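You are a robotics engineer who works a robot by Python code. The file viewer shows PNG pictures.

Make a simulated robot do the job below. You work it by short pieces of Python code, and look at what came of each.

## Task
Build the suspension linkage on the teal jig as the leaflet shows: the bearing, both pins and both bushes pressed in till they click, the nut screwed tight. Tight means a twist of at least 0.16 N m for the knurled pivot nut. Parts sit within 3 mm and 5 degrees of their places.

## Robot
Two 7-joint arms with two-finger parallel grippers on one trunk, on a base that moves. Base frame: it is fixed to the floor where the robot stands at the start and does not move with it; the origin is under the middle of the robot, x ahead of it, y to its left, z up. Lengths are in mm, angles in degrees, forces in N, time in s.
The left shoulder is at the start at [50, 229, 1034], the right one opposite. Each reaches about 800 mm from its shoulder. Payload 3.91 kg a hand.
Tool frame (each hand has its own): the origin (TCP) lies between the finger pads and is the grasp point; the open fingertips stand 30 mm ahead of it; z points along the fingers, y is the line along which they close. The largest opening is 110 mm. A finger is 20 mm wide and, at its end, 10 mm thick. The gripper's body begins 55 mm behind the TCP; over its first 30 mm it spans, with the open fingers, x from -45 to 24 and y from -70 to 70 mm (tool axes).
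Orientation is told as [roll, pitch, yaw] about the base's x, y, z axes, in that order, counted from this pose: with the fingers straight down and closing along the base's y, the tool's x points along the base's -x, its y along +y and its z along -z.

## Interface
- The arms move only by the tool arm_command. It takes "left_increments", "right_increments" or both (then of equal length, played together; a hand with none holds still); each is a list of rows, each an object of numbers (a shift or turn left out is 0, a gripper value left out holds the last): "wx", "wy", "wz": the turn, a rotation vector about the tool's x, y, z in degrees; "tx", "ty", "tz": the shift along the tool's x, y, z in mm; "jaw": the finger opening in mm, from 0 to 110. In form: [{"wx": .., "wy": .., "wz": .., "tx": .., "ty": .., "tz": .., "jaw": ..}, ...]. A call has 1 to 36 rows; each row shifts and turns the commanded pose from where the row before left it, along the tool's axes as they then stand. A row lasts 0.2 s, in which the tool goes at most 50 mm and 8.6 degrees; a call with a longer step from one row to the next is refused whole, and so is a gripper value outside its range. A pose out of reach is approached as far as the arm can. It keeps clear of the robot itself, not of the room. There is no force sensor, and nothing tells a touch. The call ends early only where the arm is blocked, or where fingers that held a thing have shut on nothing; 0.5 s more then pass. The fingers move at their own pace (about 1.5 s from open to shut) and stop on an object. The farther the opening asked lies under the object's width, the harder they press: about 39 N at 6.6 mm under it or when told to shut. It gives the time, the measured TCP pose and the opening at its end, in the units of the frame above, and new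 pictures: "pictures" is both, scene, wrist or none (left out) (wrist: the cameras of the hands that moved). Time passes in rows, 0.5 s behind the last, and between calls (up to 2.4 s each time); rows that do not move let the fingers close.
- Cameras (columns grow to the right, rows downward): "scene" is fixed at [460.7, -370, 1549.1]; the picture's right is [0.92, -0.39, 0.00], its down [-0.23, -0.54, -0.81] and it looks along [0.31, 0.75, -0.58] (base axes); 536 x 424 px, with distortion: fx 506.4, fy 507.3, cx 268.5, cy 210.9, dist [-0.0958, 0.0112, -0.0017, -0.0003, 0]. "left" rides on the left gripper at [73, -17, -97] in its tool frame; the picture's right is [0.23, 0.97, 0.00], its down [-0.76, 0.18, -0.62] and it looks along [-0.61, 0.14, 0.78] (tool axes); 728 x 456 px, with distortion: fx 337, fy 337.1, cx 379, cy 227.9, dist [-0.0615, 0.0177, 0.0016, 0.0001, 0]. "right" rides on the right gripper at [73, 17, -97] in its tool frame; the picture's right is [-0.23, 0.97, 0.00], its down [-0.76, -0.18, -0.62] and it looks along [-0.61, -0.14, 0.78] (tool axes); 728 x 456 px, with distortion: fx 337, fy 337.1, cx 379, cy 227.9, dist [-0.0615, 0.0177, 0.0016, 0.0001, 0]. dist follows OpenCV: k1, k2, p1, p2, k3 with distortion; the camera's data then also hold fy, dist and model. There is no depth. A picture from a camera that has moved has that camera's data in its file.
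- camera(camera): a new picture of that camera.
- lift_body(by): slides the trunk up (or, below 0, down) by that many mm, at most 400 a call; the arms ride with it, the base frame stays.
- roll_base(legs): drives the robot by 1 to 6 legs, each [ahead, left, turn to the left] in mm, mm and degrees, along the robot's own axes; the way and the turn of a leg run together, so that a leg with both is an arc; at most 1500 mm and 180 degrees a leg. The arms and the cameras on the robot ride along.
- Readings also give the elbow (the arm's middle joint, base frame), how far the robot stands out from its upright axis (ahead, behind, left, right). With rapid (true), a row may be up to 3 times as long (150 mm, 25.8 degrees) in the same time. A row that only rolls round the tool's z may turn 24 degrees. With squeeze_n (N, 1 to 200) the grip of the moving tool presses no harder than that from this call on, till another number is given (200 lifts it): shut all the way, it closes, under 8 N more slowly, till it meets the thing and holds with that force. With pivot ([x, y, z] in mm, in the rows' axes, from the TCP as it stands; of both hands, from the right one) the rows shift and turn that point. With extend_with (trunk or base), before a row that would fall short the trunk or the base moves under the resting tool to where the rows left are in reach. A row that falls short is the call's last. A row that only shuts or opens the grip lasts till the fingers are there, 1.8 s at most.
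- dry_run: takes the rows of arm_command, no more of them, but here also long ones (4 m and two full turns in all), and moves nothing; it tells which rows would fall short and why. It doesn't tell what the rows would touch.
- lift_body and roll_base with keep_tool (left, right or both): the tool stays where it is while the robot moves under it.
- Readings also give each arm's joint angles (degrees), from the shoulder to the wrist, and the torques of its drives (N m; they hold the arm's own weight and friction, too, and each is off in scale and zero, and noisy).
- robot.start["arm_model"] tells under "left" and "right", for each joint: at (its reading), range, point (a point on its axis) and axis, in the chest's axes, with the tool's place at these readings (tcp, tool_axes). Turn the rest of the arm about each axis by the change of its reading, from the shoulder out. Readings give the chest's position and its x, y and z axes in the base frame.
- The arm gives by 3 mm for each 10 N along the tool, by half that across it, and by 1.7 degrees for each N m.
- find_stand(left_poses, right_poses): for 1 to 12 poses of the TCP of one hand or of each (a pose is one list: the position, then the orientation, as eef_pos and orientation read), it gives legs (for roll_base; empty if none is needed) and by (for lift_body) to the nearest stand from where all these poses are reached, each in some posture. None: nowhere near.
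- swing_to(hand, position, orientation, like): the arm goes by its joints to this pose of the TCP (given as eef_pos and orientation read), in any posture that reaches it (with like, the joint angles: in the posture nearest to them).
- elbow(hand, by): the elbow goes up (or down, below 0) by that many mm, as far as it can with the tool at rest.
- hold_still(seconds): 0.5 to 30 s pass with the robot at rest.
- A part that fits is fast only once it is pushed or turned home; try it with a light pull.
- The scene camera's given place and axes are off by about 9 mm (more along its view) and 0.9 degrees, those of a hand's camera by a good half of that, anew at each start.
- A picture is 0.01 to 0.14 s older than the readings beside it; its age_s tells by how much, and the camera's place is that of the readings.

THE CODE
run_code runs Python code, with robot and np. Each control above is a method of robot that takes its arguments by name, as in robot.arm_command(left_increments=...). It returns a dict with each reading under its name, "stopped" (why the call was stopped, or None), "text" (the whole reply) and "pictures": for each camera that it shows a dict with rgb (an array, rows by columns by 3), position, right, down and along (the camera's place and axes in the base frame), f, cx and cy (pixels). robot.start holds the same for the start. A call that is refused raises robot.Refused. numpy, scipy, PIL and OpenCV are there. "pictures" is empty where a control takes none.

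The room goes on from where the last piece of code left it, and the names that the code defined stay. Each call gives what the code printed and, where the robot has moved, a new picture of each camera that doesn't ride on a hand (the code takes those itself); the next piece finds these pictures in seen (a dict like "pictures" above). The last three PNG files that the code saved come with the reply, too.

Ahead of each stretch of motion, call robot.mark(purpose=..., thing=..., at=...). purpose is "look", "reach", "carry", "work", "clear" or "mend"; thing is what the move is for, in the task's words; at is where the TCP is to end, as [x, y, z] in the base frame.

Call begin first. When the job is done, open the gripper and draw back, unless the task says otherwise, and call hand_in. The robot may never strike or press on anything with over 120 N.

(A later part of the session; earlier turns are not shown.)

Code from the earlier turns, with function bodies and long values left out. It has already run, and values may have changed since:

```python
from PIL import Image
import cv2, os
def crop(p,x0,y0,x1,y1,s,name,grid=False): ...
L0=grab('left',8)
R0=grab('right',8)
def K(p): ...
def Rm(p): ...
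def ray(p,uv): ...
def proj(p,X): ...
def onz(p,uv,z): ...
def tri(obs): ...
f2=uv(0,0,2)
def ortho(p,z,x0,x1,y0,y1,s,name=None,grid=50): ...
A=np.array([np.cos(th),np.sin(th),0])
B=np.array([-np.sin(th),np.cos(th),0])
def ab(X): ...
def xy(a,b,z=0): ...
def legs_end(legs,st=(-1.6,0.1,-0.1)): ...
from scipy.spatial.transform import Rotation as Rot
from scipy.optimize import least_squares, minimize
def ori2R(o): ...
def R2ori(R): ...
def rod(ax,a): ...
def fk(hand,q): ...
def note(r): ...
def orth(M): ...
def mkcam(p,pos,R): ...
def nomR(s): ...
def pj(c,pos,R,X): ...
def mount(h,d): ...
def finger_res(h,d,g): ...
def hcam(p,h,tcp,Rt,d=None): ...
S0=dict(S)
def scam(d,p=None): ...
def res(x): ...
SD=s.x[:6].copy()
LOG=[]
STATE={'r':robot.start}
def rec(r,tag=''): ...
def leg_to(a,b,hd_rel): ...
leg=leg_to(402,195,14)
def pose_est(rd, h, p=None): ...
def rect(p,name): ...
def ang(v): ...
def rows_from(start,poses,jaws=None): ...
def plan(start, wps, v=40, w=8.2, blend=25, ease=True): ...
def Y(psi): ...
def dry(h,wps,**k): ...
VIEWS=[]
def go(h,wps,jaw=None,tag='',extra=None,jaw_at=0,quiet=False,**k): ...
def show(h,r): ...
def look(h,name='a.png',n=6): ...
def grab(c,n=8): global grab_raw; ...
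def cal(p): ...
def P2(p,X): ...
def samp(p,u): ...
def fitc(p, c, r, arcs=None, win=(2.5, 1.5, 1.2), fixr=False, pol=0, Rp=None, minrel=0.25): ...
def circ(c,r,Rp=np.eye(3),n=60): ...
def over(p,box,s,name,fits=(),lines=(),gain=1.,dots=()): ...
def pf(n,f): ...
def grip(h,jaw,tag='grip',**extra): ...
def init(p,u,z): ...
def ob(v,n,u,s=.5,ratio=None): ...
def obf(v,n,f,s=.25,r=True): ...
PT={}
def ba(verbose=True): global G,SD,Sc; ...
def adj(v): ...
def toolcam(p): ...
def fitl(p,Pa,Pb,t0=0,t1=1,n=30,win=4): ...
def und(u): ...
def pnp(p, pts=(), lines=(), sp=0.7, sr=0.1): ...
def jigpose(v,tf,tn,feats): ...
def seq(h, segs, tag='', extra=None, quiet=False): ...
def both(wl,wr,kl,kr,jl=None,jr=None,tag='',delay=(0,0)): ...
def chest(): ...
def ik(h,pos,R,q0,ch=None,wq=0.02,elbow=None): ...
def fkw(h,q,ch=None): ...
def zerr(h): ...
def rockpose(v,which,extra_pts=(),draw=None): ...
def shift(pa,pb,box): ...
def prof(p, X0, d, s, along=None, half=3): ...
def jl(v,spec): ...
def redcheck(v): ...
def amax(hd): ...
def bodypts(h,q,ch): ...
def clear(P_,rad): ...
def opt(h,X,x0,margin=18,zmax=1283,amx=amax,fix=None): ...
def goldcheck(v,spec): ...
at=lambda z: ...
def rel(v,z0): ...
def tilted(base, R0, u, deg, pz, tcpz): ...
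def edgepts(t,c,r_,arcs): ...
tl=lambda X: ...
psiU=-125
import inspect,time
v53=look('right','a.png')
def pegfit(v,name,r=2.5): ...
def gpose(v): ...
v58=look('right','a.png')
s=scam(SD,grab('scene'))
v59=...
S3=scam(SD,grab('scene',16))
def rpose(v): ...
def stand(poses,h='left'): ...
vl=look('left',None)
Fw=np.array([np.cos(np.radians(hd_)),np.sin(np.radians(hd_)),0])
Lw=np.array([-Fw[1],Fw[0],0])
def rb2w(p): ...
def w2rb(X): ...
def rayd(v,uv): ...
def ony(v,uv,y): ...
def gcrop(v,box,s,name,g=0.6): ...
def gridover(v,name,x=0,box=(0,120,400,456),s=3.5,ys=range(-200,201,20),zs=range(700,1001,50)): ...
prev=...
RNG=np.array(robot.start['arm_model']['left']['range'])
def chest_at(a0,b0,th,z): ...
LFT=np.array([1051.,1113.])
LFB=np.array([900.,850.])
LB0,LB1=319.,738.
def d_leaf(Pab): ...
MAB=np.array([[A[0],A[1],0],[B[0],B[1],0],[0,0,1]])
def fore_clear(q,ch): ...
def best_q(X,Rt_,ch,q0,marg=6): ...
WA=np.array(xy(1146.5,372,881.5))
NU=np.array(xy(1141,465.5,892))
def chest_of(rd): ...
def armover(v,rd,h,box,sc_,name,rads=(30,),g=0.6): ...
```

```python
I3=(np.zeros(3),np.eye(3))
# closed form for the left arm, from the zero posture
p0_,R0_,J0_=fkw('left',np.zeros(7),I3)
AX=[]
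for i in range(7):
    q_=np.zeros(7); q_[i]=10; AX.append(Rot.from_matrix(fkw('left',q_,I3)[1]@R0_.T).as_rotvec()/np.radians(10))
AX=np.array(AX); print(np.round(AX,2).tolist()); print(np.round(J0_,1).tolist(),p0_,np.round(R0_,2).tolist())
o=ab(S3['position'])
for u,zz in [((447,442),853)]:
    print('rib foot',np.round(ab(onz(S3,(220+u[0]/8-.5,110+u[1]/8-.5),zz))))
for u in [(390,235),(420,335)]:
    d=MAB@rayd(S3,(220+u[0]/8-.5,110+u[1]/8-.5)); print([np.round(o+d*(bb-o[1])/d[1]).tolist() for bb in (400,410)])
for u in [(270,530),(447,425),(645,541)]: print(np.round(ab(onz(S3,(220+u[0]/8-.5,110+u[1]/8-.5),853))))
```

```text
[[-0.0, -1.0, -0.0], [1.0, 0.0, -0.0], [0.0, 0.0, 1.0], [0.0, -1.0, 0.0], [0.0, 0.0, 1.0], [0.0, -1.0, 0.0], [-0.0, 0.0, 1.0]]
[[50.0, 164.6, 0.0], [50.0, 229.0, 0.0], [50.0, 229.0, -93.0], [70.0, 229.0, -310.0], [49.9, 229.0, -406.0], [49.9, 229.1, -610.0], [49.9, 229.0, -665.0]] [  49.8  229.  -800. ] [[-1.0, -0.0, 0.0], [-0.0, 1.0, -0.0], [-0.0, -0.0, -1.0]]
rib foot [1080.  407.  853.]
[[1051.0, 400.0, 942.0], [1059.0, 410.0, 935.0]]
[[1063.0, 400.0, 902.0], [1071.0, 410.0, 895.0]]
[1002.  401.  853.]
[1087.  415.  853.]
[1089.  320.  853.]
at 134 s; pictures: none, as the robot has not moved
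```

```python
from scipy.optimize import brentq
def Ry_(d): c,s=np.cos(np.radians(d)),np.sin(np.radians(d)); return np.array([[c,0,s],[0,1,0],[-s,0,c]])
def Rz_(d): c,s=np.cos(np.radians(d)),np.sin(np.radians(d)); return np.array([[c,-s,0],[s,c,0],[0,0,1]])
def Rx_(d): c,s=np.cos(np.radians(d)),np.sin(np.radians(d)); return np.array([[1,0,0],[0,c,-s],[0,s,c]])
RT0=np.diag([-1.,1,-1]); SH=np.array([50.,229,0])
wq=lambda q4: np.array([20,0,-310.])+Ry_(-q4)@np.array([-20,0,-300.])
wrap=lambda a:(a+180)%360-180
def cik(X,Rt_,ch,sw):
    """sw: 0 elbow on top, + toward the left (seen from the shoulder)"""
    Xc=ch[1].T@(np.array(X)-ch[0]); Rc_=ch[1].T@Rt_; W_=Xc-190*Rc_[:,2]-SH; d=np.linalg.norm(W_)
    if d>611: return []
    q4=brentq(lambda q:np.linalg.norm(wq(q))-d,7.5,179)
    u=W_/d; up=np.array([0,0,1.])-u*u[2]; up/=np.linalg.norm(up); lf_=np.cross(up,u)
    e=np.cos(np.radians(sw))*up+np.sin(np.radians(sw))*lf_
    w=wq(q4)/d; el=np.array([20,0,-310.]); el=el-w*(el@w); el/=np.linalg.norm(el)
    R3=np.c_[u,e,np.cross(u,e)]@np.c_[w,el,np.cross(w,el)].T
    a,b,c=Rot.from_matrix(R3).as_euler('YXZ',degrees=True)
    Rw=(R3@Ry_(-q4)).T@Rc_@RT0.T; d5,d6,d7=Rot.from_matrix(Rw).as_euler('ZYZ',degrees=True)
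    out=[]
    for s_ in ([-a,b,c],[wrap(-a+180),180-b,wrap(c+180)]):
        for w_ in ([d5,-d6,d7],[wrap(d5+180),d6,wrap(d7+180)]):
            out.append(np.array(s_+[q4]+w_))
    return out
margin_=lambda q: np.minimum(q-RNG[:,0],RNG[:,1]-q).min()
ch=chest_at(376,350,-80,1276)
for q in cik(NU,Y(106.5),ch,10): print(np.round(q),np.round(fkw('left',q,ch)[0]-NU,1),round(margin_(q)))
a0f=lambda th,m=9: 571.5-m-(37*np.cos(np.radians(th))+183*abs(np.sin(np.radians(th))))
for th,b0 in [(-90,400),(-86,380),(-83,365),(-80,350),(-80,330),(-75,360),(-75,300),(-70,380),(-65,400),(-60,430)]:
    for z in (1280,1250,1220):
        ch=chest_at(a0f(th),b0,th,z); out=[]
        for X in (WA,NU):
            c_=[(fore_clear(q,ch)[0],sw,q) for sw in range(-30,41,5) for q in cik(X,Y(106.5),ch,sw) if margin_(q)>8 and q[5]>0]
            c_.sort(key=lambda e:-e[0]); out.append((round(float(c_[0][0]),1),c_[0][1],np.round(c_[0][2]).astype(int).tolist()) if c_ else None)
        print(th,b0,z,out)
```

```text
[-104.   83.   24.   44.  167.  -48.   82.] [ 0. -0. -0.] -38
[-104.   83.   24.   44.  -13.   48.  -98.] [ 0.1 -0.1  0.1] -38
[  76.   97. -156.   44.  167.  -48.   82.] [-0.  -0.  -0.1] -9
[  76.   97. -156.   44.  -13.   48.  -98.] [ 0.1 -0.1 -0. ] -9
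-90 400 1280 [(36.5, -5, [40, 91, -135, 45, 6, 46, -95]), (36.4, -30, [121, 92, 121, 43, 37, 52, -116])]
-90 400 1250 [(36.5, 0, [22, 97, -112, 50, 0, 46, -93]), (36.2, -30, [11, 94, -130, 49, 37, 52, -118])]
-90 400 1220 [(35.2, 0, [13, 102, -103, 55, 0, 47, -93]), (37.2, -10, [35, 104, -135, 53, 13, 49, -108])]
-86 380 1280 [(37.0, 0, [-38, 91, -52, 45, 0, 46, -93]), (37.5, -25, [-14, 90, -99, 43, 31, 51, -115])]
-86 380 1250 [(36.9, -5, [-25, 97, -70, 51, 7, 46, -96]), (38.7, -10, [36, 98, -136, 49, 13, 49, -109])]
-86 380 1220 [(35.6, -5, [-15, 102, -79, 55, 7, 47, -96]), (37.4, -10, [21, 102, -121, 53, 13, 49, -109])]
-83 365 1280 [(37.0, 5, [-55, 92, -31, 46, -7, 46, -91]), None]
-83 365 1250 [(37.2, -5, [-40, 99, -54, 51, 7, 46, -96]), (38.7, -10, [18, 97, -118, 49, 13, 49, -109])]
-83 365 1220 [(35.8, -5, [-27, 103, -68, 55, 7, 47, -97]), (37.5, -10, [9, 102, -109, 53, 13, 49, -109])]
-80 350 1280 [(35.8, 15, [-43, 91, -33, 46, -19, 47, -86]), (38.8, -10, [-3, 91, -96, 43, 13, 49, -109])]
-80 350 1250 [(37.3, -5, [-51, 101, -43, 51, 7, 46, -97]), (38.7, -10, [-4, 97, -95, 49, 13, 49, -109])]
-80 350 1220 [(36.0, -5, [-36, 105, -58, 55, 7, 47, -97]), (37.5, -10, [-4, 101, -95, 53, 13, 50, -109])]
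-80 330 1280 [(35.7, 10, [-34, 91, -47, 45, -13, 46, -90]), (36.5, -15, [-43, 89, -61, 40, 18, 51, -112])]
-80 330 1250 [(36.8, -5, [-44, 99, -50, 50, 7, 46, -99]), (36.9, -10, [18, 96, -117, 46, 13, 50, -111])]
-80 330 1220 [(35.6, -5, [-29, 103, -65, 55, 7, 47, -99]), (35.8, -10, [7, 100, -107, 50, 13, 51, -111])]
-75 360 1280 [(33.1, 30, [72, 87, -134, 47, -38, 49, -75]), (41.0, 0, [-57, 95, -33, 47, 0, 46, -100])]
-75 360 1250 [(37.3, 10, [-56, 102, -24, 52, -13, 46, -84]), (40.9, -10, [-48, 102, -51, 52, 13, 47, -107])]
-75 360 1220 [(36.6, 0, [-49, 109, -39, 56, 0, 46, -90]), (39.5, -10, [-36, 106, -63, 56, 13, 48, -107])]
-75 300 1280 [(33.3, 20, [67, 89, -138, 45, -25, 48, -87]), (35.4, -5, [8, 89, -103, 39, 6, 51, -109])]
-75 300 1250 [(36.5, 0, [-52, 100, -38, 50, 0, 46, -97]), (36.1, -10, [-24, 95, -75, 45, 12, 51, -112])]
-75 300 1220 [(35.5, -5, [-42, 105, -52, 54, 7, 47, -100]), (35.2, -15, [-26, 100, -78, 49, 19, 52, -115])]
-70 380 1280 [(32.0, 35, [78, 79, -136, 46, -44, 51, -69]), (37.2, 30, [-56, 92, -6, 50, -39, 49, -80])]
-70 380 1250 [None, (42.5, 0, [-55, 107, -34, 55, 0, 45, -96])]
-70 380 1220 [(35.5, 15, [-56, 110, -18, 56, -20, 47, -77]), (41.0, -5, [-48, 111, -45, 58, 7, 46, -100])]
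-65 400 1280 [(29.6, 40, [78, 70, -132, 44, -49, 53, -64]), (35.0, 40, [85, 83, -138, 51, -51, 51, -71])]
-65 400 1250 [None, (39.4, 25, [-57, 104, -8, 56, -33, 47, -76])]
-65 400 1220 [None, (41.6, 0, [-56, 117, -31, 60, 0, 45, -92])]
-60 430 1280 [(26.4, 40, [78, 58, -133, 38, -47, 55, -62]), None]
-60 430 1250 [None, None]
-60 430 1220 [None, None]
at 134 s; pictures: none, as the robot has not moved
```

```python
def jac(h,q,ch):
    p,R_,_=fkw(h,q,ch); J=np.zeros((6,7))
    for i in range(7):
        q2_=np.array(q,float); q2_[i]+=0.01; p2_,R2_,_=fkw(h,q2_,ch)
        J[:,i]=np.r_[(p2_-p)/1000,Rot.from_matrix(R2_@R_.T).as_rotvec()]/np.radians(0.01)
    return p,R_,J
def sim_dls(h,q,ch,wps,n=25,Wt=np.ones(7)):
    q=np.array(q,float); out=[q.copy()]; p,R_,_=fkw(h,q,ch)
    for X,Rt_ in wps:
        X=np.array(X,float); rv=Rot.from_matrix(Rt_@R_.T).as_rotvec()
        for k in range(1,n+1):
            Xk=p+(X-p)*k/n; Rk=Rot.from_rotvec(rv*k/n).as_matrix()@R_
            for it in range(2):
                pc_,Rc_,J=jac(h,q,ch); e=np.r_[(Xk-pc_)/1000,Rot.from_matrix(Rk@Rc_.T).as_rotvec()]
                Jw=J/Wt; q+=np.degrees((Jw.T@np.linalg.solve(Jw@Jw.T+1e-7*np.eye(6),e))/Wt)
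            out.append(q.copy())
        p,R_=X,Rt_
    return np.array(out)
def swivel(h,q,ch):
    J=fkw(h,q,ch)[2]; u=J[5]-J[1]; u/=np.linalg.norm(u); up=np.array([0,0,1.])-u*u[2]; up/=np.linalg.norm(up); lf_=np.cross(up,u); e=J[3]-J[1]
    return np.degrees(np.arctan2(e@lf_,e@up))
for i in range(2,len(LOG)):
    ra,rb_=LOG[i-1][1],LOG[i][1]
    for h in ('left','right'):
        qa,qb=np.array(ra[h+'_joint angles']),np.array(rb_[h+'_joint angles'])
        if np.linalg.norm(np.array(ra[h+'_eef_pos'])-rb_[h+'_eef_pos'])>150:
            ch=chest_of(rb_); pb,Rb,_=fkw(h,qb,ch); qs=sim_dls(h,qa,ch,[(pb,Rb)],n=12)[-1]
            print(i,h,'sw %.0f -> %.0f (min-norm %.0f)'%(swivel(h,qa,ch),swivel(h,qb,ch),swivel(h,qs,ch)),np.round(qa).astype(int),np.round(qb).astype(int),np.round(qs).astype(int),round(ra['chest position'][2]),round(rb_['chest position'][2]))
```

```text
2 right sw -50 -> -66 (min-norm -52) [ 142   -5 -105   42  -40  115 -128] [ 107   44 -123   68  -70   76  -86] [ 114   39 -140   68  -58   69  -89] 1164 1165
5 right sw -63 -> -51 (min-norm -72) [  98   42 -123   65  -72   68  -86] [ 129   25 -129  115  -62   60  160] [ 111   34 -108  115  -76   77 -193] 1165 1165
11 right sw -41 -> -59 (min-norm -51) [ 136   22 -138  125  -62   49  164] [  98   18 -122   47  -63   75   90] [ 101   16 -131   47  -55   72   89] 1165 1165
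12 left sw 74 -> 87 (min-norm 53) [ -13  127   29   80  125 -106    9] [  95   74 -100  132   88  -85   93] [-34 128  18 132 102 -54  90] 1165 1163
15 left sw 83 -> 85 (min-norm 88) [  87   72 -104  130   78  -78   94] [ 95  -6 -92  90  95 -87 140] [ 93  -6 -90  90  93 -89 141] 1163 1163
26 left sw 85 -> 84 (min-norm 84) [ 94  -6 -93  90  94 -87 143] [  91   54 -100  115   87  -81  130] [  91   54 -101  115   87  -81  130] 1165 1161
28 left sw 83 -> 127 (min-norm 88) [  86   53 -103  113   82  -76  130] [  56   10  -66  109   62 -115  172] [ 88  15 -96 109  86 -84 181] 1164 1163
32 left sw 121 -> 98 (min-norm 106) [  65    7  -67  108   70 -115  170] [  81   79  -68  129   97 -101   85] [  55   74  -39  129   94 -109   86] 1164 1165
35 right sw -58 -> -72 (min-norm -59) [  92   16 -123   40  -63   71   85] [  94   53 -125  131 -110   65   38] [ 107   45 -141  131 -107   53   43] 1279 1279
40 right sw -76 -> -71 (min-norm -70) [  92   48 -118  132 -106   70   39] [  96   74 -122  100  -93   64  -47] [  97   73 -124  100  -93   63  -47] 1281 1280
42 right sw -67 -> -78 (min-norm -77) [  90   71 -122   96  -94   58  -47] [  90   30 -112  118 -101   71   17] [  90   29 -113  118 -101   70   17] 1280 1282
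50 right sw -76 -> -66 (min-norm -66) [  95   52 -118  131 -104   70   18] [  92   75 -124   92  -91   58  -35] [  92   75 -124   93  -91   58  -35] 1280 1281
52 right sw -66 -> -76 (min-norm -76) [  92   75 -124   92  -91   58  -35] [  92   41 -116  127 -105   69   36] [  92   41 -116  127 -105   69   35] 1281 1280
61 right sw -76 -> -70 (min-norm -70) [  93   42 -116  127 -103   70   35] [  89   67 -120  109 -102   61   21] [  90   67 -122  109 -101   61   21] 1279 1280
63 right sw -66 -> -77 (min-norm -77) [  86   64 -123  105 -103   56   22] [  87   58 -121  138 -117   70   60] [  88   58 -122  138 -117   69   61] 1280 1279
68 right sw -76 -> -61 (min-norm -60) [  84   57 -123  135 -120   67   61] [  87   70 -121   66  -76   59  -33] [  88   70 -123   66  -75   59  -33] 1279 1280
70 right sw -58 -> -77 (min-norm -79) [  82   68 -121   63  -74   56  -34] [  88    8 -112  102  -96   69   71] [  87    9 -110  102  -97   70   71] 1280 1275
at 134 s; pictures: none, as the robot has not moved
```

```python
def boxpts(x,y,z,n=4): return np.array([[a,b,c] for a in np.linspace(*x,n) for b in np.linspace(*y,n) for c in np.linspace(*z,n+2)])
GP=np.vstack([boxpts((-30,30),(-70,70),(-120,-55)),boxpts((-47,-30),(-22,22),(-110,-55)),boxpts((50,108),(-45,10),(-135,-80)),boxpts((-10,10),(-36,36),(-55,30))])
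WALL=1227.
def allclear(q,ch):
    p,R_,J=fkw('left',q,ch); G_=(p+GP@R_.T)@MAB.T
    Wp=(p+np.linspace(-190,-120,8)[:,None]*R_[:,2])@MAB.T
    U=(J[1]+np.linspace(0,1,12)[:,None]*(J[3]-J[1]))@MAB.T; E=(J[3]+np.linspace(0,1,5)[:,None]*(J[4]-J[3]))@MAB.T
    return np.array([fore_clear(q,ch)[0]-32,d_leaf(G_).min(),d_leaf(Wp).min()-42,WALL-max(G_[:,0].max(),Wp[:,0].max()+42),min(d_leaf(U).min(),d_leaf(E).min())-60,G_[:,2].min()-850])
PSW=-73.5
def pick(X,ch,sw,psi=PSW):
    c_=[q for q in cik(X,Y(psi),ch,sw) if q[5]>0 and margin_(q)>0]; c_.sort(key=lambda q:abs(q[0]+10)); return c_[0] if c_ else None
STUD=PT['stud']
for th,b0,z in [(-80,350,1250),(-82,362,1245),(-80,350,1235)]:
    ch=chest_at(a0f(th),b0,th,z); print('==',th,b0,z)
    qw=pick(WA,ch,0); print('washer',np.round(qw),np.round(allclear(qw,ch)))
    Q=sim_dls('left',qw,ch,[(xy(1140,372,980),Y(PSW)),(xy(1140,372,1170),Y(PSW))],n=10); print(' up',np.round(Q[-1]),np.round(np.min([allclear(q,ch) for q in Q],0)),round(swivel('left',Q[-1],ch)))
    qh=Q[-1]
    Q=sim_dls('left',qh,ch,[(xy(960,270,1170),Y(PSW-15)),(np.r_[STUD[:2],985],Y(-120))],n=10); print(' to stud',np.round(Q[10]),np.round(Q[-1]),np.round(np.min([allclear(q,ch) for q in Q],0)),round(swivel('left',Q[-1],ch)),round(min(margin_(q) for q in Q)))
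    Q=sim_dls('left',Q[-1],ch,[(xy(940,320,1170),Y(PSW-15)),(xy(1140,465,1170),Y(PSW)),(NU,Y(PSW))],n=10); print(' to nut',np.round(Q[20]),np.round(Q[-1]),np.round(np.min([allclear(q,ch) for q in Q],0)),round(swivel('left',Q[-1],ch)),round(min(margin_(q) for q in Q)))
    q0_=np.array(STATE['r']['left_joint angles'])
    for s_ in np.linspace(0,1,11):
        q=q0_+(qh-q0_)*s_; print('   swing',np.round(ab(fkw('left',q,ch)[0])),np.round(allclear(q,ch))) if z==1250 else None
```

```text
== -80 350 1250
washer [-42.  99. -47.  51.   0.  46.  86.] [ 5. 78. 62. 10. 53.  2.]
 up [-20. 134. -87.  62.  19.  72.  76.] [ 5. 19. 47. 10. 53.  2.] -18
 to stud [-19. 167. -74. 112.  19.  52.  69.] [-35. 160. -27. 140.  28.   0.  63.] [215.  27. 135.  17. 267. 105.] 0 -22
 to nut [  -8.  128. -101.   56.   17.   74.   68.] [-10.  97. -91.  49.  15.  49.  70.] [ 7. 19. 48. 16. 57. 12.] -12 -23
   swing [ 740.   77. 1121.] [223. 320. 370. 416. 129. 241.]
   swing [ 782.   44. 1066.] [187. 286. 327. 373. 124. 182.]
   swing [ 849.   34. 1012.] [156. 240. 271. 320. 125. 124.]
   swing [931.  53. 967.] [133. 177. 203. 251. 106.  77.]
   swing [1013.   97.  943.] [100. 107. 125. 177. 100.  53.]
   swing [1084.  155.  944.] [ 48.  65.  47. 107. 106.  56.]
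   swing [1134.  213.  966.] [-14.  11. -23.  51. 125.  83.]
   swing [1161.  267. 1002.] [ 20.  10.   6.  19. 156. 121.]
   swing [1169.  312. 1048.] [ 85.   8.  49.   3. 194. 163.]
   swing [1160.  349. 1104.] [158.  39.  97.   3. 232. 218.]
   swing [1140.  372. 1170.] [231.  59. 156.  17. 267. 290.]
== -82 362 1245
washer [-31.  99. -58.  52.   0.  46.  87.] [ 5. 78. 62. 10. 53.  2.]
 up [-16. 133. -88.  62.  15.  72.  79.] [ 5. 19. 47. 10. 53.  2.] -15
 to stud [-16. 167. -74. 112.  16.  52.  73.] [-34. 160. -28. 140.  23.   2.  69.] [215.  27. 135.  17. 267. 105.] -1 -21
 to nut [  -3.  129. -102.   56.   13.   74.   71.] [  -1.   97. -101.   50.   16.   49.   70.] [ 7. 19. 48. 16. 56. 12.] -13 -22
== -80 350 1235
washer [-34. 101. -56.  53.   0.  46.  86.] [ 5. 78. 62. 10. 52.  2.]
 up [-16. 134. -86.  61.  13.  73.  79.] [ 5. 19. 47. 10. 52.  2.] -13
 to stud [-15. 168. -73. 111.  14.  54.  74.] [-32. 162. -28. 141.  21.   3.  70.] [215.  27. 135.  17. 263. 105.] -1 -23
 to nut [ -3. 129. -99.  55.  11.  76.  71.] [ -3.  99. -96.  51.  12.  49.  71.] [ 6. 19. 48. 16. 57. 12.] -10 -24
at 134 s; pictures: none, as the robot has not moved
```

```python
for th,b0 in [(-90,405),(-86,385),(-83,370),(-80,358),(-77,350),(-74,360),(-70,385)]:
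    for z in (1276,1255,1235):
        ch=chest_at(a0f(th),b0,th,z); out=[]
        for X in (WA,NU):
            c_=[(fore_clear(q,ch)[0],sw,q) for sw in range(10,41,1) for q in cik(X,Y(106.5),ch,sw) if margin_(q)>0.5 and q[5]<0]
            c_.sort(key=lambda e:-e[0]); out.append((round(float(c_[0][0]),1),c_[0][1],np.round(c_[0][2]).astype(int).tolist()) if c_ else None)
        print(th,b0,z,out)
for i in range(5,12): print(i,LOG[i][1]['right_joint angles'],LOG[i][1]['right_eef_pos'],LOG[i][1]['right_orientation'])
for i in range(27,33): print(i,LOG[i][1]['left_joint angles'],LOG[i][1]['left_eef_pos'],LOG[i][1]['left_orientation'])
```

```text
-90 405 1276 [None, None]
-90 405 1255 [(35.4, 13, [56, 99, -134, 50, 163, -47, 95]), (33.5, 24, [78, 112, -146, 48, 150, -50, 91])]
-90 405 1235 [(34.8, 13, [42, 102, -120, 53, 163, -47, 96]), (35.7, 13, [62, 110, -141, 51, 163, -49, 86])]
-86 385 1276 [(35.9, 13, [67, 94, -145, 46, 163, -46, 95]), None]
-86 385 1255 [(35.8, 13, [37, 97, -115, 50, 163, -47, 95]), (36.5, 13, [67, 105, -145, 49, 163, -49, 85])]
-86 385 1235 [(35.1, 13, [26, 100, -104, 53, 163, -47, 96]), (35.8, 13, [57, 107, -135, 51, 163, -49, 85])]
-83 370 1276 [(36.1, 13, [29, 92, -107, 47, 163, -46, 94]), None]
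-83 370 1255 [(36.0, 13, [13, 96, -91, 50, 163, -46, 95]), (36.5, 13, [62, 102, -140, 49, 163, -49, 84])]
-83 370 1235 [(35.3, 13, [11, 99, -88, 53, 163, -47, 95]), (35.8, 13, [51, 104, -129, 51, 163, -49, 85])]
-80 358 1276 [(36.4, 13, [-51, 93, -27, 47, 163, -46, 94]), None]
-80 358 1255 [(36.2, 13, [-17, 96, -60, 51, 163, -46, 95]), (36.7, 13, [54, 100, -132, 49, 163, -48, 85])]
-80 358 1235 [(35.5, 13, [-9, 99, -69, 54, 163, -47, 95]), (36.0, 13, [42, 102, -120, 52, 163, -49, 85])]
-77 350 1276 [(33.1, 28, [-20, 90, -44, 47, 144, -49, 102]), (37.5, 13, [61, 95, -139, 46, 163, -48, 85])]
-77 350 1255 [(36.5, 13, [-42, 98, -35, 51, 163, -46, 95]), (37.2, 13, [37, 98, -115, 49, 163, -48, 85])]
-77 350 1235 [(35.8, 13, [-28, 100, -49, 54, 163, -47, 96]), (36.5, 13, [28, 101, -105, 52, 163, -49, 85])]
-74 360 1276 [(32.8, 31, [83, 86, -144, 48, 141, -49, 106]), (39.4, 13, [-14, 93, -64, 48, 163, -47, 87])]
-74 360 1255 [(37.1, 13, [-61, 102, -16, 51, 163, -46, 98]), (39.0, 13, [-3, 97, -74, 52, 163, -47, 88])]
-74 360 1235 [(36.4, 13, [-48, 104, -29, 54, 163, -46, 98]), (38.1, 13, [0, 100, -77, 54, 163, -47, 88])]
-70 385 1276 [(33.0, 32, [85, 78, -146, 47, 140, -50, 111]), (41.8, 13, [-63, 100, -14, 51, 163, -45, 92])]
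-70 385 1255 [None, (41.2, 13, [-46, 102, -31, 54, 162, -45, 93])]
-70 385 1235 [(36.4, 13, [-64, 110, -12, 54, 163, -47, 103]), (40.3, 13, [-35, 104, -41, 57, 163, -46, 93])]
5 [129.2, 25.1, -129.3, 114.9, -62.5, 60.1, 160.5] [717.8, 415.6, 1004.5] [0.1, -0.1, 119.9]
6 [130.1, 26.1, -132.4, 124.7, -68.4, 54.3, 168.1] [687.6, 385.3, 979.8] [-0.1, -0.1, 120.6]
7 [128.8, 25.4, -133.5, 125.3, -70.6, 52.5, 169.7] [683.6, 384.3, 966.6] [0.0, -0.1, 120.6]
8 [125.6, 21.7, -137.7, 124.4, -75.1, 46.9, 172.5] [684.7, 385.2, 933.0] [0.0, -0.1, 120.6]
9 [127.7, 14.9, -144.6, 123.6, -72.5, 38.0, 171.7] [685.8, 385.5, 915.1] [-0.1, 0.0, 120.6]
10 [136.3, 21.6, -137.9, 125.0, -61.5, 48.7, 163.7] [685.7, 384.8, 985.4] [0.0, 0.0, 120.6]
11 [98.4, 18.2, -122.5, 47.2, -63.1, 74.8, 90.4] [974.8, 440.5, 936.6] [0.3, 0.0, 143.2]
27 [86.4, 52.7, -103.1, 112.6, 81.8, -76.1, 130.1] [571.7, 703.9, 882.0] [0.1, 0.2, 99.4]
28 [56.2, 9.9, -65.5, 109.2, 61.7, -114.8, 172.2] [635.6, 477.1, 927.5] [0.2, 0.3, 117.2]
29 [56.1, 5.6, -67.7, 105.1, 59.2, -113.7, 172.7] [649.4, 452.5, 918.2] [-0.2, -0.1, 117.2]
30 [56.0, 5.5, -67.9, 104.7, 58.8, -113.2, 172.4] [650.6, 451.9, 916.1] [-0.2, 0.0, 117.1]
31 [65.3, 7.1, -66.6, 108.0, 70.4, -115.2, 170.3] [643.6, 461.5, 974.4] [-0.3, -0.1, 109.7]
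32 [81.3, 78.8, -68.4, 129.4, 97.1, -101.1, 85.4] [454.0, 744.5, 1030.3] [0.0, 0.1, 65.0]
at 134 s; pictures: none, as the robot has not moved
```

```python
found={}
t0=time.time()
for h in ('left','right'):
  for a_ in (900,1000,1050,1100,1140,1165):
    for b_ in (400,550,700,850,1000,1150):
        if time.time()-t0>50: break
        r_=stand([list(xy(a_,b_,1080))+[0,0,106.5]],h)
        if not isinstance(r_,str): found[(int(r_[0][0]),int(r_[0][1]),r_[1])]=r_[2]
LEG=np.array([604.,735.])
for (a0,b0,th),by in sorted(found.items(),key=lambda e:e[0][1]):
    c,s_=np.cos(np.radians(th)),np.sin(np.radians(th)); dd=[]
    for L_ in (LEG,LEG+[0,40],LEG+[40,0]):
        d=L_-[a0,b0]; x,y=abs(d[0]*c+d[1]*s_),abs(-d[0]*s_+d[1]*c)
        dd.append((np.hypot(max(x-295,0),max(y-295,0))+min(max(x,y)-295,0),np.hypot(x,y)-295))
    print(a0,b0,th,by,'square gap %.0f, round gap %.0f'%tuple(np.min(dd,0)))
for i,v in enumerate(VIEWS):
    for cx,cy in ((280,280),(280,-280),(-280,280),(-280,-280),(0,280),(-280,0)):
        X=rb2w([cx,cy,150]); o=v['position']; Xt=o+(X-o)*(850-o[2])/(X[2]-o[2])
        if ab(Xt)[0]<570 and (X-o)@v['along']>0:
            uv=np.array(proj(v,X)).ravel()
            if 0<uv[0]<728 and 0<uv[1]<300: print('view',i,(cx,cy),np.round(uv))
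```

```text
400 201 -1.0 0.0 square gap 242, round gap 277
400 201 -16.0 -100.0 square gap 275, round gap 277
364 346 -76.0 -100.0 square gap 40, round gap 162
364 346 74.0 -100.0 square gap 145, round gap 162
437 365 -1.0 -100.0 square gap 78, round gap 111
346 419 -76.0 0.0 square gap 32, round gap 113
346 419 14.0 0.0 square gap 32, round gap 113
346 419 44.0 -100.0 square gap 110, round gap 113
346 419 74.0 0.0 square gap 80, round gap 113
418 437 -1.0 0.0 square gap 6, round gap 56
327 492 -46.0 0.0 square gap 73, round gap 73
327 492 29.0 0.0 square gap 65, round gap 73
327 492 74.0 0.0 square gap 15, round gap 73
309 565 44.0 0.0 square gap 35, round gap 45
310 874 -16.0 0.0 square gap 15, round gap 15
310 874 29.0 0.0 square gap -66, round gap 15
346 1038 14.0 0.0 square gap 23, round gap 73
419 1056 -46.0 0.0 square gap 36, round gap 41
419 1056 14.0 0.0 square gap 22, round gap 41
492 1074 -16.0 0.0 square gap -38, round gap 24
492 1074 -1.0 0.0 square gap 2, round gap 24
492 1074 -46.0 0.0 square gap -2, round gap 24
492 1074 -76.0 0.0 square gap 22, round gap 24
492 1074 14.0 0.0 square gap 22, round gap 24
492 1074 29.0 0.0 square gap 21, round gap 24
492 1074 44.0 0.0 square gap -2, round gap 24
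492 1074 74.0 0.0 square gap -38, round gap 24
at 134 s; pictures: scene
```

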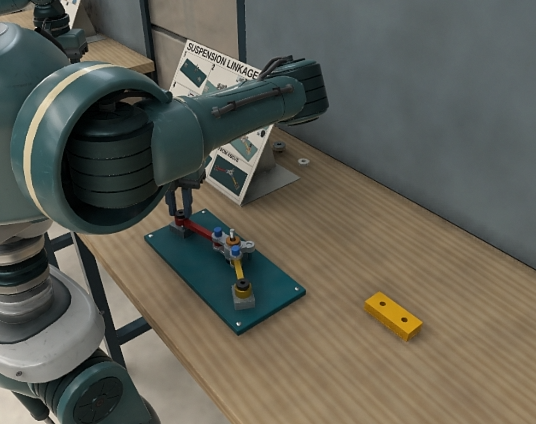

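```python
def a0f(th,m=9):
    c,s_=np.cos(np.radians(th)),abs(np.sin(np.radians(th))); return 571.5-m-max(37*c+183*s_,10*c+186*s_,-92*c+183*s_,-70*c+186*s_)
for th,b0 in [(-90,450),(-90,480),(-87,440),(-87,470),(-84,410),(-84,440),(-80,390),(-80,420),(-76,380)]:
    for z in (1276,1255,1235):
        ch=chest_at(a0f(th),b0,th,z); out=[]
        for X in (WA,NU):
            c_=[(fore_clear(q,ch)[0],sw,q) for sw in range(12,33,1) for q in cik(X,Y(106.5),ch,sw) if margin_(q)>0.5 and q[5]<0]
            c_.sort(key=lambda e:-e[0]); out.append((round(float(c_[0][0]),1),c_[0][1],np.round(c_[0][2]).astype(int).tolist()) if c_ else None)
        print(th,b0,round(a0f(th),1),z,out)
```

```text
-90 450 376.5 1276 [None, None]
-90 450 376.5 1255 [(34.5, 13, [30, 95, -108, 48, 163, -48, 100]), (38.2, 13, [62, 104, -141, 51, 163, -47, 90])]
-90 450 376.5 1235 [(33.9, 13, [20, 98, -98, 51, 163, -48, 100]), (37.4, 13, [52, 106, -131, 54, 163, -48, 91])]
-90 480 376.5 1276 [(33.3, 16, [24, 90, -99, 43, 160, -49, 104]), None]
-90 480 376.5 1255 [(33.9, 13, [-10, 94, -67, 47, 163, -48, 103]), (39.5, 13, [53, 102, -131, 52, 163, -47, 94])]
-90 480 376.5 1235 [(33.4, 13, [-3, 97, -75, 50, 163, -49, 103]), (38.6, 13, [43, 104, -122, 55, 163, -47, 94])]
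-87 440 376.2 1276 [(35.5, 13, [-43, 91, -35, 45, 163, -47, 100]), None]
-87 440 376.2 1255 [(35.5, 13, [-6, 95, -71, 49, 163, -47, 100]), (39.1, 13, [53, 102, -132, 52, 163, -47, 91])]
-87 440 376.2 1235 [(34.9, 13, [-1, 98, -76, 52, 163, -47, 101]), (38.3, 13, [44, 104, -122, 55, 163, -47, 91])]
-87 470 376.2 1276 [(33.5, 22, [69, 89, -138, 44, 152, -49, 107]), (40.9, 13, [57, 97, -135, 50, 163, -46, 94])]
-87 470 376.2 1255 [(35.0, 13, [-41, 96, -36, 48, 163, -48, 103]), (40.4, 13, [41, 100, -119, 53, 163, -46, 94])]
-87 470 376.2 1235 [(34.4, 13, [-24, 99, -53, 51, 163, -48, 104]), (39.5, 13, [32, 103, -110, 56, 163, -47, 95])]
-84 410 376.5 1276 [(36.6, 13, [-50, 93, -28, 47, 163, -46, 98]), (39.4, 13, [68, 99, -146, 48, 163, -47, 88])]
-84 410 376.5 1255 [(36.5, 13, [-16, 96, -62, 51, 163, -46, 99]), (39.0, 13, [51, 101, -129, 52, 163, -47, 89])]
-84 410 376.5 1235 [(35.8, 13, [-8, 99, -70, 54, 163, -47, 99]), (38.1, 13, [40, 104, -119, 54, 163, -47, 89])]
-84 440 376.5 1276 [(34.0, 26, [64, 90, -130, 46, 147, -49, 108]), (41.0, 13, [52, 97, -130, 50, 163, -45, 92])]
-84 440 376.5 1255 [(36.4, 13, [-43, 97, -35, 50, 163, -47, 102]), (40.5, 13, [36, 100, -114, 53, 163, -46, 92])]
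-84 440 376.5 1235 [(35.8, 13, [-27, 100, -50, 53, 163, -47, 102]), (39.6, 13, [28, 102, -106, 56, 163, -46, 93])]
-80 390 375.9 1276 [(33.7, 28, [-41, 90, -23, 47, 144, -49, 105]), (39.5, 13, [54, 96, -132, 48, 163, -46, 88])]
-80 390 375.9 1255 [(36.9, 13, [-42, 98, -35, 51, 163, -46, 98]), (39.1, 13, [35, 99, -113, 52, 163, -47, 88])]
-80 390 375.9 1235 [(36.2, 13, [-28, 100, -49, 54, 163, -47, 99]), (38.2, 13, [27, 102, -105, 55, 163, -47, 89])]
-80 420 375.9 1276 [(33.6, 29, [80, 87, -143, 47, 143, -49, 109]), (41.2, 13, [21, 95, -99, 50, 163, -45, 92])]
-80 420 375.9 1255 [(36.8, 13, [-57, 100, -20, 50, 163, -46, 101]), (40.7, 13, [14, 98, -92, 54, 163, -46, 92])]
-80 420 375.9 1235 [(36.2, 13, [-42, 102, -35, 53, 163, -47, 102]), (39.8, 13, [12, 101, -89, 56, 163, -46, 92])]
-76 380 376.0 1276 [(33.3, 30, [84, 86, -146, 47, 142, -49, 107]), (40.1, 13, [1, 94, -78, 49, 163, -46, 89])]
-76 380 376.0 1255 [(37.1, 13, [-60, 101, -18, 51, 163, -46, 99]), (39.6, 13, [3, 97, -81, 52, 163, -46, 89])]
-76 380 376.0 1235 [(36.4, 13, [-46, 103, -31, 54, 163, -46, 99]), (38.7, 13, [4, 101, -81, 55, 163, -47, 90])]
at 134 s; pictures: none, as the robot has not moved
```

```python
from scipy.optimize import lsq_linear
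def sim_qp(h,q,ch,wps,n=12):
    q=np.array(q,float); out=[q.copy()]; p,R_,_=fkw(h,q,ch)
    for X,Rt_ in wps:
        X=np.array(X,float); rv=Rot.from_matrix(Rt_@R_.T).as_rotvec()
        for k in range(1,n+1):
            Xk=p+(X-p)*k/n; Rk=Rot.from_rotvec(rv*k/n).as_matrix()@R_
            for it in range(2):
                pc_,Rc_,J=jac(h,q,ch); e=np.r_[(Xk-pc_)/1000,Rot.from_matrix(Rk@Rc_.T).as_rotvec()]
                d=lsq_linear(np.vstack([J*1e3,np.eye(7)]),np.r_[e*1e3,np.zeros(7)],bounds=(np.radians(RNG[:,0]-q)-1e-9,np.radians(RNG[:,1]-q)+1e-9),method='bvls').x
                q+=np.degrees(d)
            out.append(q.copy())
        p,R_=X,Rt_
    return np.array(out)
PSW=106.5
def pick(X,ch,sw,psi=PSW):
    c_=[q for q in cik(X,Y(psi),ch,sw) if q[5]<0 and margin_(q)>0]; c_.sort(key=lambda q:abs(q[0]+10)); return c_[0] if c_ else None
rep=lambda nm,Q,ch: print(nm,np.round(Q[-1]).astype(int),'minclear',np.round(np.min([allclear(q,ch) for q in Q],0)),'sw',round(swivel('left',Q[-1],ch)),'marg',round(min(margin_(q) for q in Q)))
for th,b0,z in [(-82,395,1250),(-86,410,1245)]:
    ch=chest_at(a0f(th),b0,th,z); print('==',th,b0,z)
    q0_=np.array(STATE['r']['left_joint angles'])
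    Q=sim_qp('left',q0_,ch,[(xy(950,230,1175),Y(40)),(xy(1140,372,1170),Y(PSW))]); rep('rows to hover',Q,ch)
    for sw in (17,25):
        qh=pick(xy(1140,372,1170),ch,sw); print('hover',np.round(qh))
        Q=sim_qp('left',qh,ch,[(xy(1140,372,980),Y(PSW)),(WA,Y(PSW))]); rep(' down',Q,ch)
    qh=pick(xy(1140,372,1170),ch,17)
    for s_ in np.linspace(0,1,11):
        q=q0_+(qh-q0_)*s_; p,R_,_=fkw('left',q,ch); print('   swing',np.round(ab(p)),np.round(allclear(q,ch)),round(np.degrees(np.arccos(-R_[2,2]))))
    qw=pick(WA,ch,14)
    Q=sim_qp('left',qw,ch,[(xy(1140,372,980),Y(PSW)),(xy(1140,372,1165),Y(PSW)),(xy(980,280,1165),Y(PSW-30)),(np.r_[STUD[:2],985],Y(30))]); rep('to stud',Q,ch)
    Q=sim_qp('left',Q[-1],ch,[(xy(940,320,1170),Y(70)),(xy(1140,465,1170),Y(PSW))]); rep('to nut hover',Q,ch)
    Q=sim_qp('left',Q[-1],ch,[(NU,Y(PSW))]); rep('to nut',Q,ch)
```

```text
== -82 395 1250
rows to hover [  80  112  -64   62   85 -107  123] minclear [171.  29. 137.  17. 130. 241.] sw 103 marg 6
hover [  4. 131. -73.  62. 162. -71. 100.]
 down [ -1  96 -71  52 155 -47 102] minclear [ 3. 19. 47. 11. 50.  2.] sw 19 marg 2
hover [ 10. 129. -70.  62. 154. -73. 104.]
 down [  9  95 -79  52 152 -48 103] minclear [ 3. 19. 47. 11. 49.  2.] sw 22 marg 10
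   swing [ 731.  110. 1121.] [218. 306. 359. 424. 130. 241.] 0
   swing [ 755.  128. 1089.] [188. 261. 313. 389. 126. 206.] 13
   swing [ 781.  150. 1061.] [163. 213. 262. 344. 128. 175.] 24
   swing [ 812.  175. 1038.] [147. 168. 206. 287. 119. 150.] 32
   swing [ 848.  203. 1023.] [123. 128. 147. 232. 112. 131.] 37
   swing [ 890.  234. 1014.] [ 88.  75.  87. 182. 116. 121.] 38
   swing [ 937.  268. 1016.] [ 55.  24.  30. 137. 131. 122.] 36
   swing [ 988.  303. 1031.] [ 59.   1. -14. 100. 156. 137.] 31
   swing [1041.  335. 1061.] [107.   0.  27.  70. 189. 169.] 22
   swing [1093.  360. 1108.] [166.   8.  88.  38. 228. 221.] 12
code121:28: RuntimeWarning: invalid value encountered in arccos
  q=q0_+(qh-q0_)*s_; p,R_,_=fkw('left',q,ch); print('   swing',np.round(ab(p)),np.round(allclear(q,ch)),round(np.degrees(np.arccos(-R_[2,2]))))
Traceback (most recent call last):
  File "code121", line 28, in <module>
    q=q0_+(qh-q0_)*s_; p,R_,_=fkw('left',q,ch); print('   swing',np.round(ab(p)),np.round(allclear(q,ch)),round(np.degrees(np.arccos(-R_[2,2]))))
                                                                                                          ~~~~~^^^^^^^^^^^^^^^^^^^^^^^^^^^^^^^^^
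ValueError: cannot convert float NaN to integer
at 134 s; pictures: none, as the robot has not moved
```

```python
for th,b0,z in [(-82,395,1250),(-86,410,1245),(-86,390,1245)]:
    ch=chest_at(a0f(th),b0,th,z); print('==',th,b0,z)
    qh=pick(xy(1140,372,1170),ch,16); print('hover',np.round(qh))
    Q=sim_qp('left',qh,ch,[(xy(1140,372,980),Y(PSW)),(WA,Y(PSW))]); rep(' down',Q,ch); print(fore_clear(Q[-1],ch))
    Q=sim_qp('left',Q[-1],ch,[(xy(1140,372,980),Y(PSW)),(xy(1140,372,1165),Y(PSW)),(xy(980,280,1165),Y(PSW-30)),(np.r_[STUD[:2],985],Y(30))]); rep('to stud',Q,ch)
    print('  elbow',np.round(ab(fkw('left',Q[-1],ch)[2][3])))
    Q=sim_qp('left',Q[-1],ch,[(xy(940,320,1170),Y(70)),(xy(1140,465,1170),Y(PSW))]); rep('to nut hover',Q,ch)
    Q2=sim_qp('left',Q[-1],ch,[(NU,Y(PSW))]); rep('to nut',Q2,ch)
    Q2=sim_qp('left',pick(xy(1140,465,1170),ch,16),ch,[(NU,Y(PSW))]); rep('to nut after elbow',Q2,ch); print(fore_clear(Q2[-1],ch))
```

```text
== -82 395 1250
hover [  3. 131. -73.  62. 163. -71.  99.]
 down [ -2  96 -70  52 155 -47 102] minclear [ 4. 19. 47. 11. 50.  2.] sw 19 marg 1
(np.float64(35.54613943500091), np.float64(96.90131555479523))
to stud [-31 147 -19 134 105 -17 136] minclear [ 4. 19. 47. 11. 50.  2.] sw 17 marg 0
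  elbow [ 802.  253. 1461.]
to nut hover [ 40 129 -77  59 130 -82 103] minclear [215.  27. 135.  17. 236. 105.] sw 50 marg 0
to nut [  67  105 -131   52  144  -50   96] minclear [ 2. 20. 48. 16. 60. 12.] sw 28 marg 16
to nut after elbow [  42  100 -120   52  164  -47   88] minclear [ 7. 20. 48. 16. 63. 12.] sw 12 marg 0
(np.float64(38.767975044202664), np.float64(86.70117707534304))
== -86 410 1245
hover [  7. 131. -79.  61. 164. -72.  99.]
 down [  9  97 -87  52 164 -47  97] minclear [ 4. 19. 47. 11. 51.  2.] sw 12 marg 0
(np.float64(35.69915065811654), np.float64(96.90131555479522))
to stud [-23 138 -23 135  99 -25 138] minclear [ 4. 19. 47. 11. 51.  2.] sw 26 marg 0
  elbow [ 827.  284. 1446.]
to nut hover [ 49 130 -79  58 124 -86 105] minclear [215.  27. 135.  17. 223. 105.] sw 58 marg 0
to nut [  83  113 -134   52  129  -55  101] minclear [-5. 20. 48. 16. 53. 12.] sw 42 marg 13
to nut after elbow [  53  104 -132   52  164  -48   88] minclear [ 6. 20. 48. 16. 62. 12.] sw 12 marg 0
(np.float64(37.754818051282136), np.float64(86.70117707534314))
== -86 390 1245
hover [ 10. 131. -82.  61. 164. -72.  97.]
 down [  25   98 -103   51  164  -47   95] minclear [ 3. 19. 47. 11. 51.  1.] sw 12 marg 0
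(np.float64(35.33572539642493), np.float64(96.90131555479523))
to stud [-10 125 -29 138  89 -38 142] minclear [ 3. 19. 47. 11. 51.  1.] sw 40 marg 0
  elbow [ 868.  324. 1411.]
to nut hover [ 56 130 -78  56 116 -90 104] minclear [215.  27. 135.  17. 211. 105.] sw 66 marg 0
to nut [  93  117 -132   50  117  -60  102] minclear [-12.  20.  48.  16.  49.  12.] sw 53 marg 15
to nut after elbow [  60  105 -139   50  164  -49   85] minclear [ 4. 20. 48. 16. 61. 12.] sw 12 marg 0
(np.float64(36.31765597795533), np.float64(86.7011770753431))
at 134 s; pictures: none, as the robot has not moved
```

```python
robot.mark(purpose='clear',thing='bush',at=[620.3,507.0,1045])
r=seq('right',[('m',[([620.3,507.0,932.0],Y(psiU))],dict(v=4)),('j',38),('m',[([620.3,507.0,1045],Y(psiU))],dict(v=35))])
v63=look('right','a.png')
leg2=leg_to(374,400,-83); print(leg2)
st=tuple(STATE['r']['robot x, y, heading'])
for f_ in np.linspace(0,1,11):
    e=legs_end([[x*f_ for x in leg2]],st) if f_>0 else st
    p_=ab([e[0],e[1],0]); print(np.round(p_[:2],1),round(e[2]-16.5,1),'thigh gap',round(a0f(e[2]-16.5,0)-p_[0],1))
```

```text
t=136.6 cmd [ 620.3  507.  1045. ] [   0.    0. -125.] meas-cmd [0.4 2.7 2.8] [-0.3, -0.3, -125.0] gap 37.8 
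   q [96.3, 10.6, -103.1, 106.4, -87.1, 76.7, 70.3] tq [11.78, -0.12, 6.44, -0.97, -0.05, 0.03, 0.03] elbow [774.1, 257.7, 1307.8] chest [330.2, 306.1, 1276.1] ["right joints allow a turn about the tool's z of: [100.0, -240.0]"]
view 65 [(array([0.4, 2.7, 2.8]), array([-0.07,  0.42, -0.  ])), (array([-0.69,  1.06,  3.07]), array([-0.01,  0.25,  0.03])), (array([0.91, 0.03, 1.9 ]), array([0.03, 0.23, 0.11]))]
[-151.6838196819285, 168.72346870337952, -97.0]
[400. 201.] 14.0 thigh gap 91.3
[382.4 215.2] 4.3 thigh gap 138.5
[367.4 232.2] -5.4 thigh gap 150.0
[355.5 251.5] -15.1 thigh gap 132.6
[347.  272.5] -24.8 thigh gap 114.1
[342.2 294.6] -34.5 thigh gap 95.2
[341.2 317.2] -44.2 thigh gap 76.2
[344.  339.7] -53.9 thigh gap 57.9
[350.5 361.4] -63.6 thigh gap 40.6
[360.6 381.7] -73.3 thigh gap 25.0
[374. 400.] -83.0 thigh gap 11.4
at 137 s; pictures: scene, a.png
```

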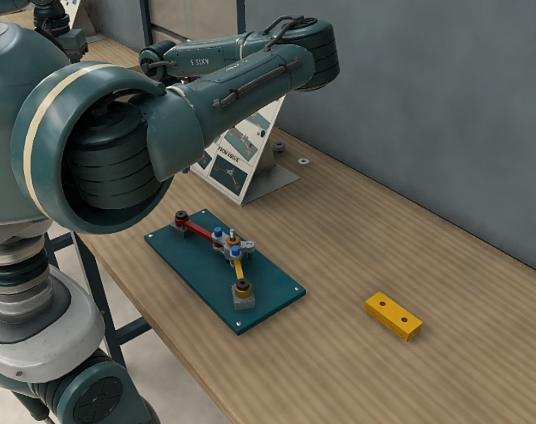

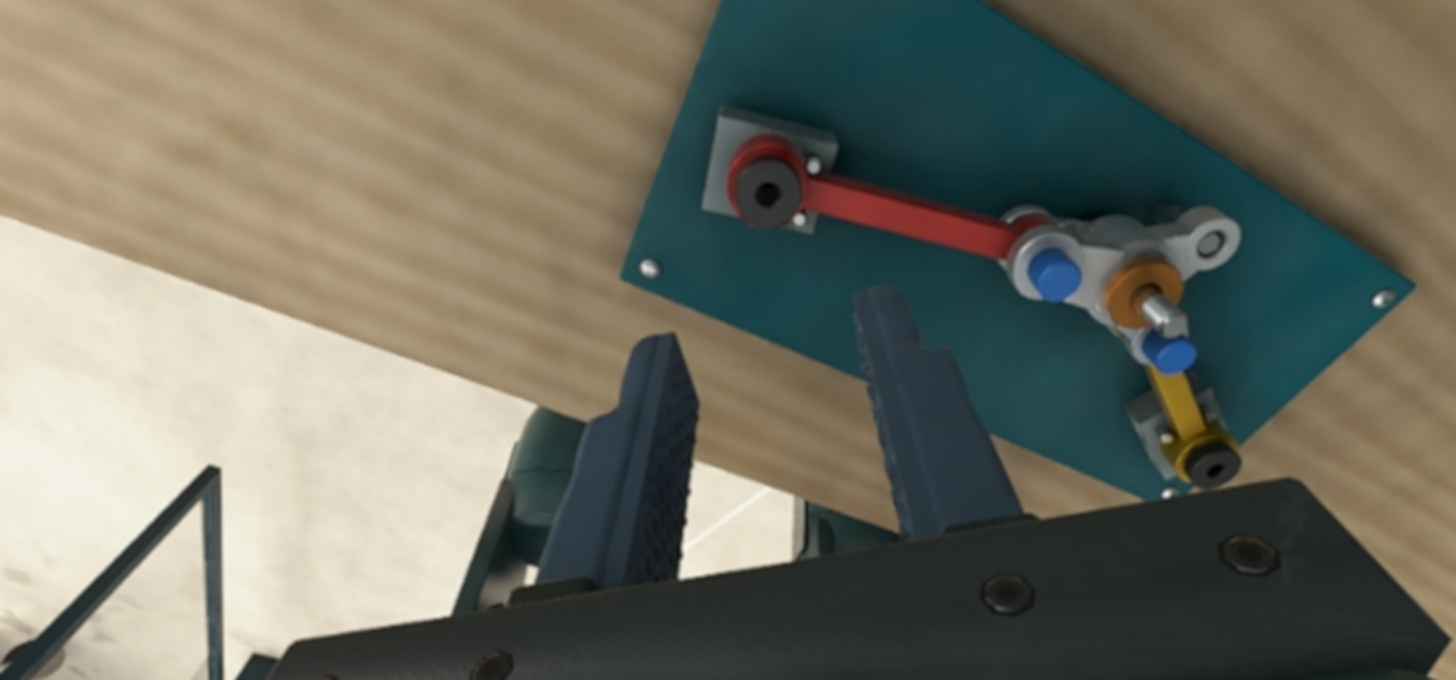

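```python
def onx(v,uv,x):
    o=w2rb(v['position']); d=rayd(v,uv); d=np.array([d@Fw,d@Lw,d[2]]); return o+d*(x-o[0])/d[0]
for u in [(453,612),(480,545),(507,482),(513,447),(795,520)]:
    print(u,[np.round(onx(v63,f2(*u),x)).tolist() for x in (0,40,80)])
gcrop(v63,(200,190,320,330),7,'a.png')
```

```text
(453, 612) [[0.0, 187.0, 841.0], [40.0, 174.0, 870.0], [80.0, 160.0, 898.0]]
(480, 545) [[-0.0, 189.0, 773.0], [40.0, 175.0, 808.0], [80.0, 161.0, 843.0]]
(507, 482) [[0.0, 189.0, 695.0], [40.0, 176.0, 738.0], [80.0, 162.0, 780.0]]
(513, 447) [[0.0, 198.0, 646.0], [40.0, 183.0, 693.0], [80.0, 169.0, 740.0]]
(795, 520) [[0.0, -76.0, 690.0], [40.0, -65.0, 733.0], [80.0, -54.0, 776.0]]
at 137 s; pictures: a.png
```

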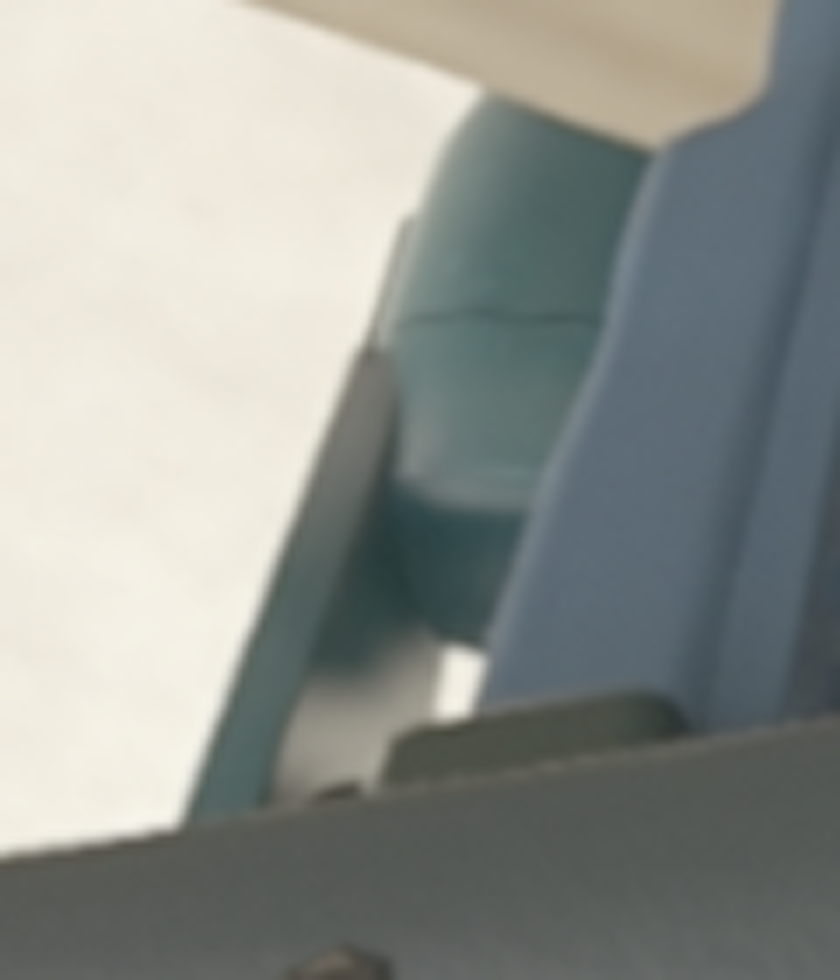

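```python
robot.mark(purpose='reach',thing='washer',at=[float(x) for x in np.round(WA,1)])
r=robot.lift_body(by=-26); rec(r,'lift'); print(r['stopped'],r['chest position'],r['right_eef_pos'],r['left_eef_pos'])
leg2=[float(x) for x in leg_to(377,400,-83)]
r=robot.roll_base(legs=[leg2]); rec(r,'roll'); print(r['stopped']); print(r['text'])
p_=r['robot x, y, heading']; print(np.round(ab([p_[0],p_[1],0])[:2],1),p_[2]-16.5)
ch=chest_of(r); J=fkw('left',r['left_joint angles'],ch)[2]; print('shoulder',np.round(ab(J[1]),1))
S4=scam(SD,grab('scene')); crop(S4,0,0,536,424,2,'a.png')
```

```text
None [332.0, 306.6, 1248.3] [620.7, 507.4, 1021.4] [454.0, 744.3, 1120.7]
None
t: 141.9
left_eef_pos: [673.4, 314.8, 1120.7]
left_orientation: [0.1, 0.1, -31.9]
left_finger_gap: 45.8
left_joint angles: [84.1, 78.7, -70.3, 129.2, 98.0, -101.5, 85.6]
left_joint torques: [6.51, 1.28, 7.14, -1.71, -0.1, 0.07, 0.14]
left_elbow: [787.6, 584.4, 1248.3]
right_eef_pos: [418.4, 177.4, 1022.1]
right_orientation: [-0.1, -0.1, 138.0]
right_finger_gap: 37.8
right_joint angles: [97.1, 10.5, -103.9, 106.4, -86.5, 75.9, 70.2]
right_joint torques: [11.83, 0.02, 6.55, -0.73, -0.15, -0.07, 0.05]
right_elbow: [151.9, 59.2, 1281.8]
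trunk travel left (down, up): [-469.0, 34.0]
robot x, y, heading: [252.2, 490.1, -66.5]
stands out: [450.0, 295.0, 594.0, 323.0]
chest position: [253.4, 490.5, 1249.6]
chest axes: [[0.401, -0.9161, 0.0004], [0.9161, 0.401, 0.0006], [-0.0007, 0.0001, 1.0]]
cut short: leg 1
[381.  398.3] -83.0
shoulder [ 615.7  377.2 1249.8]
at 142 s; pictures: scene, a.png
```

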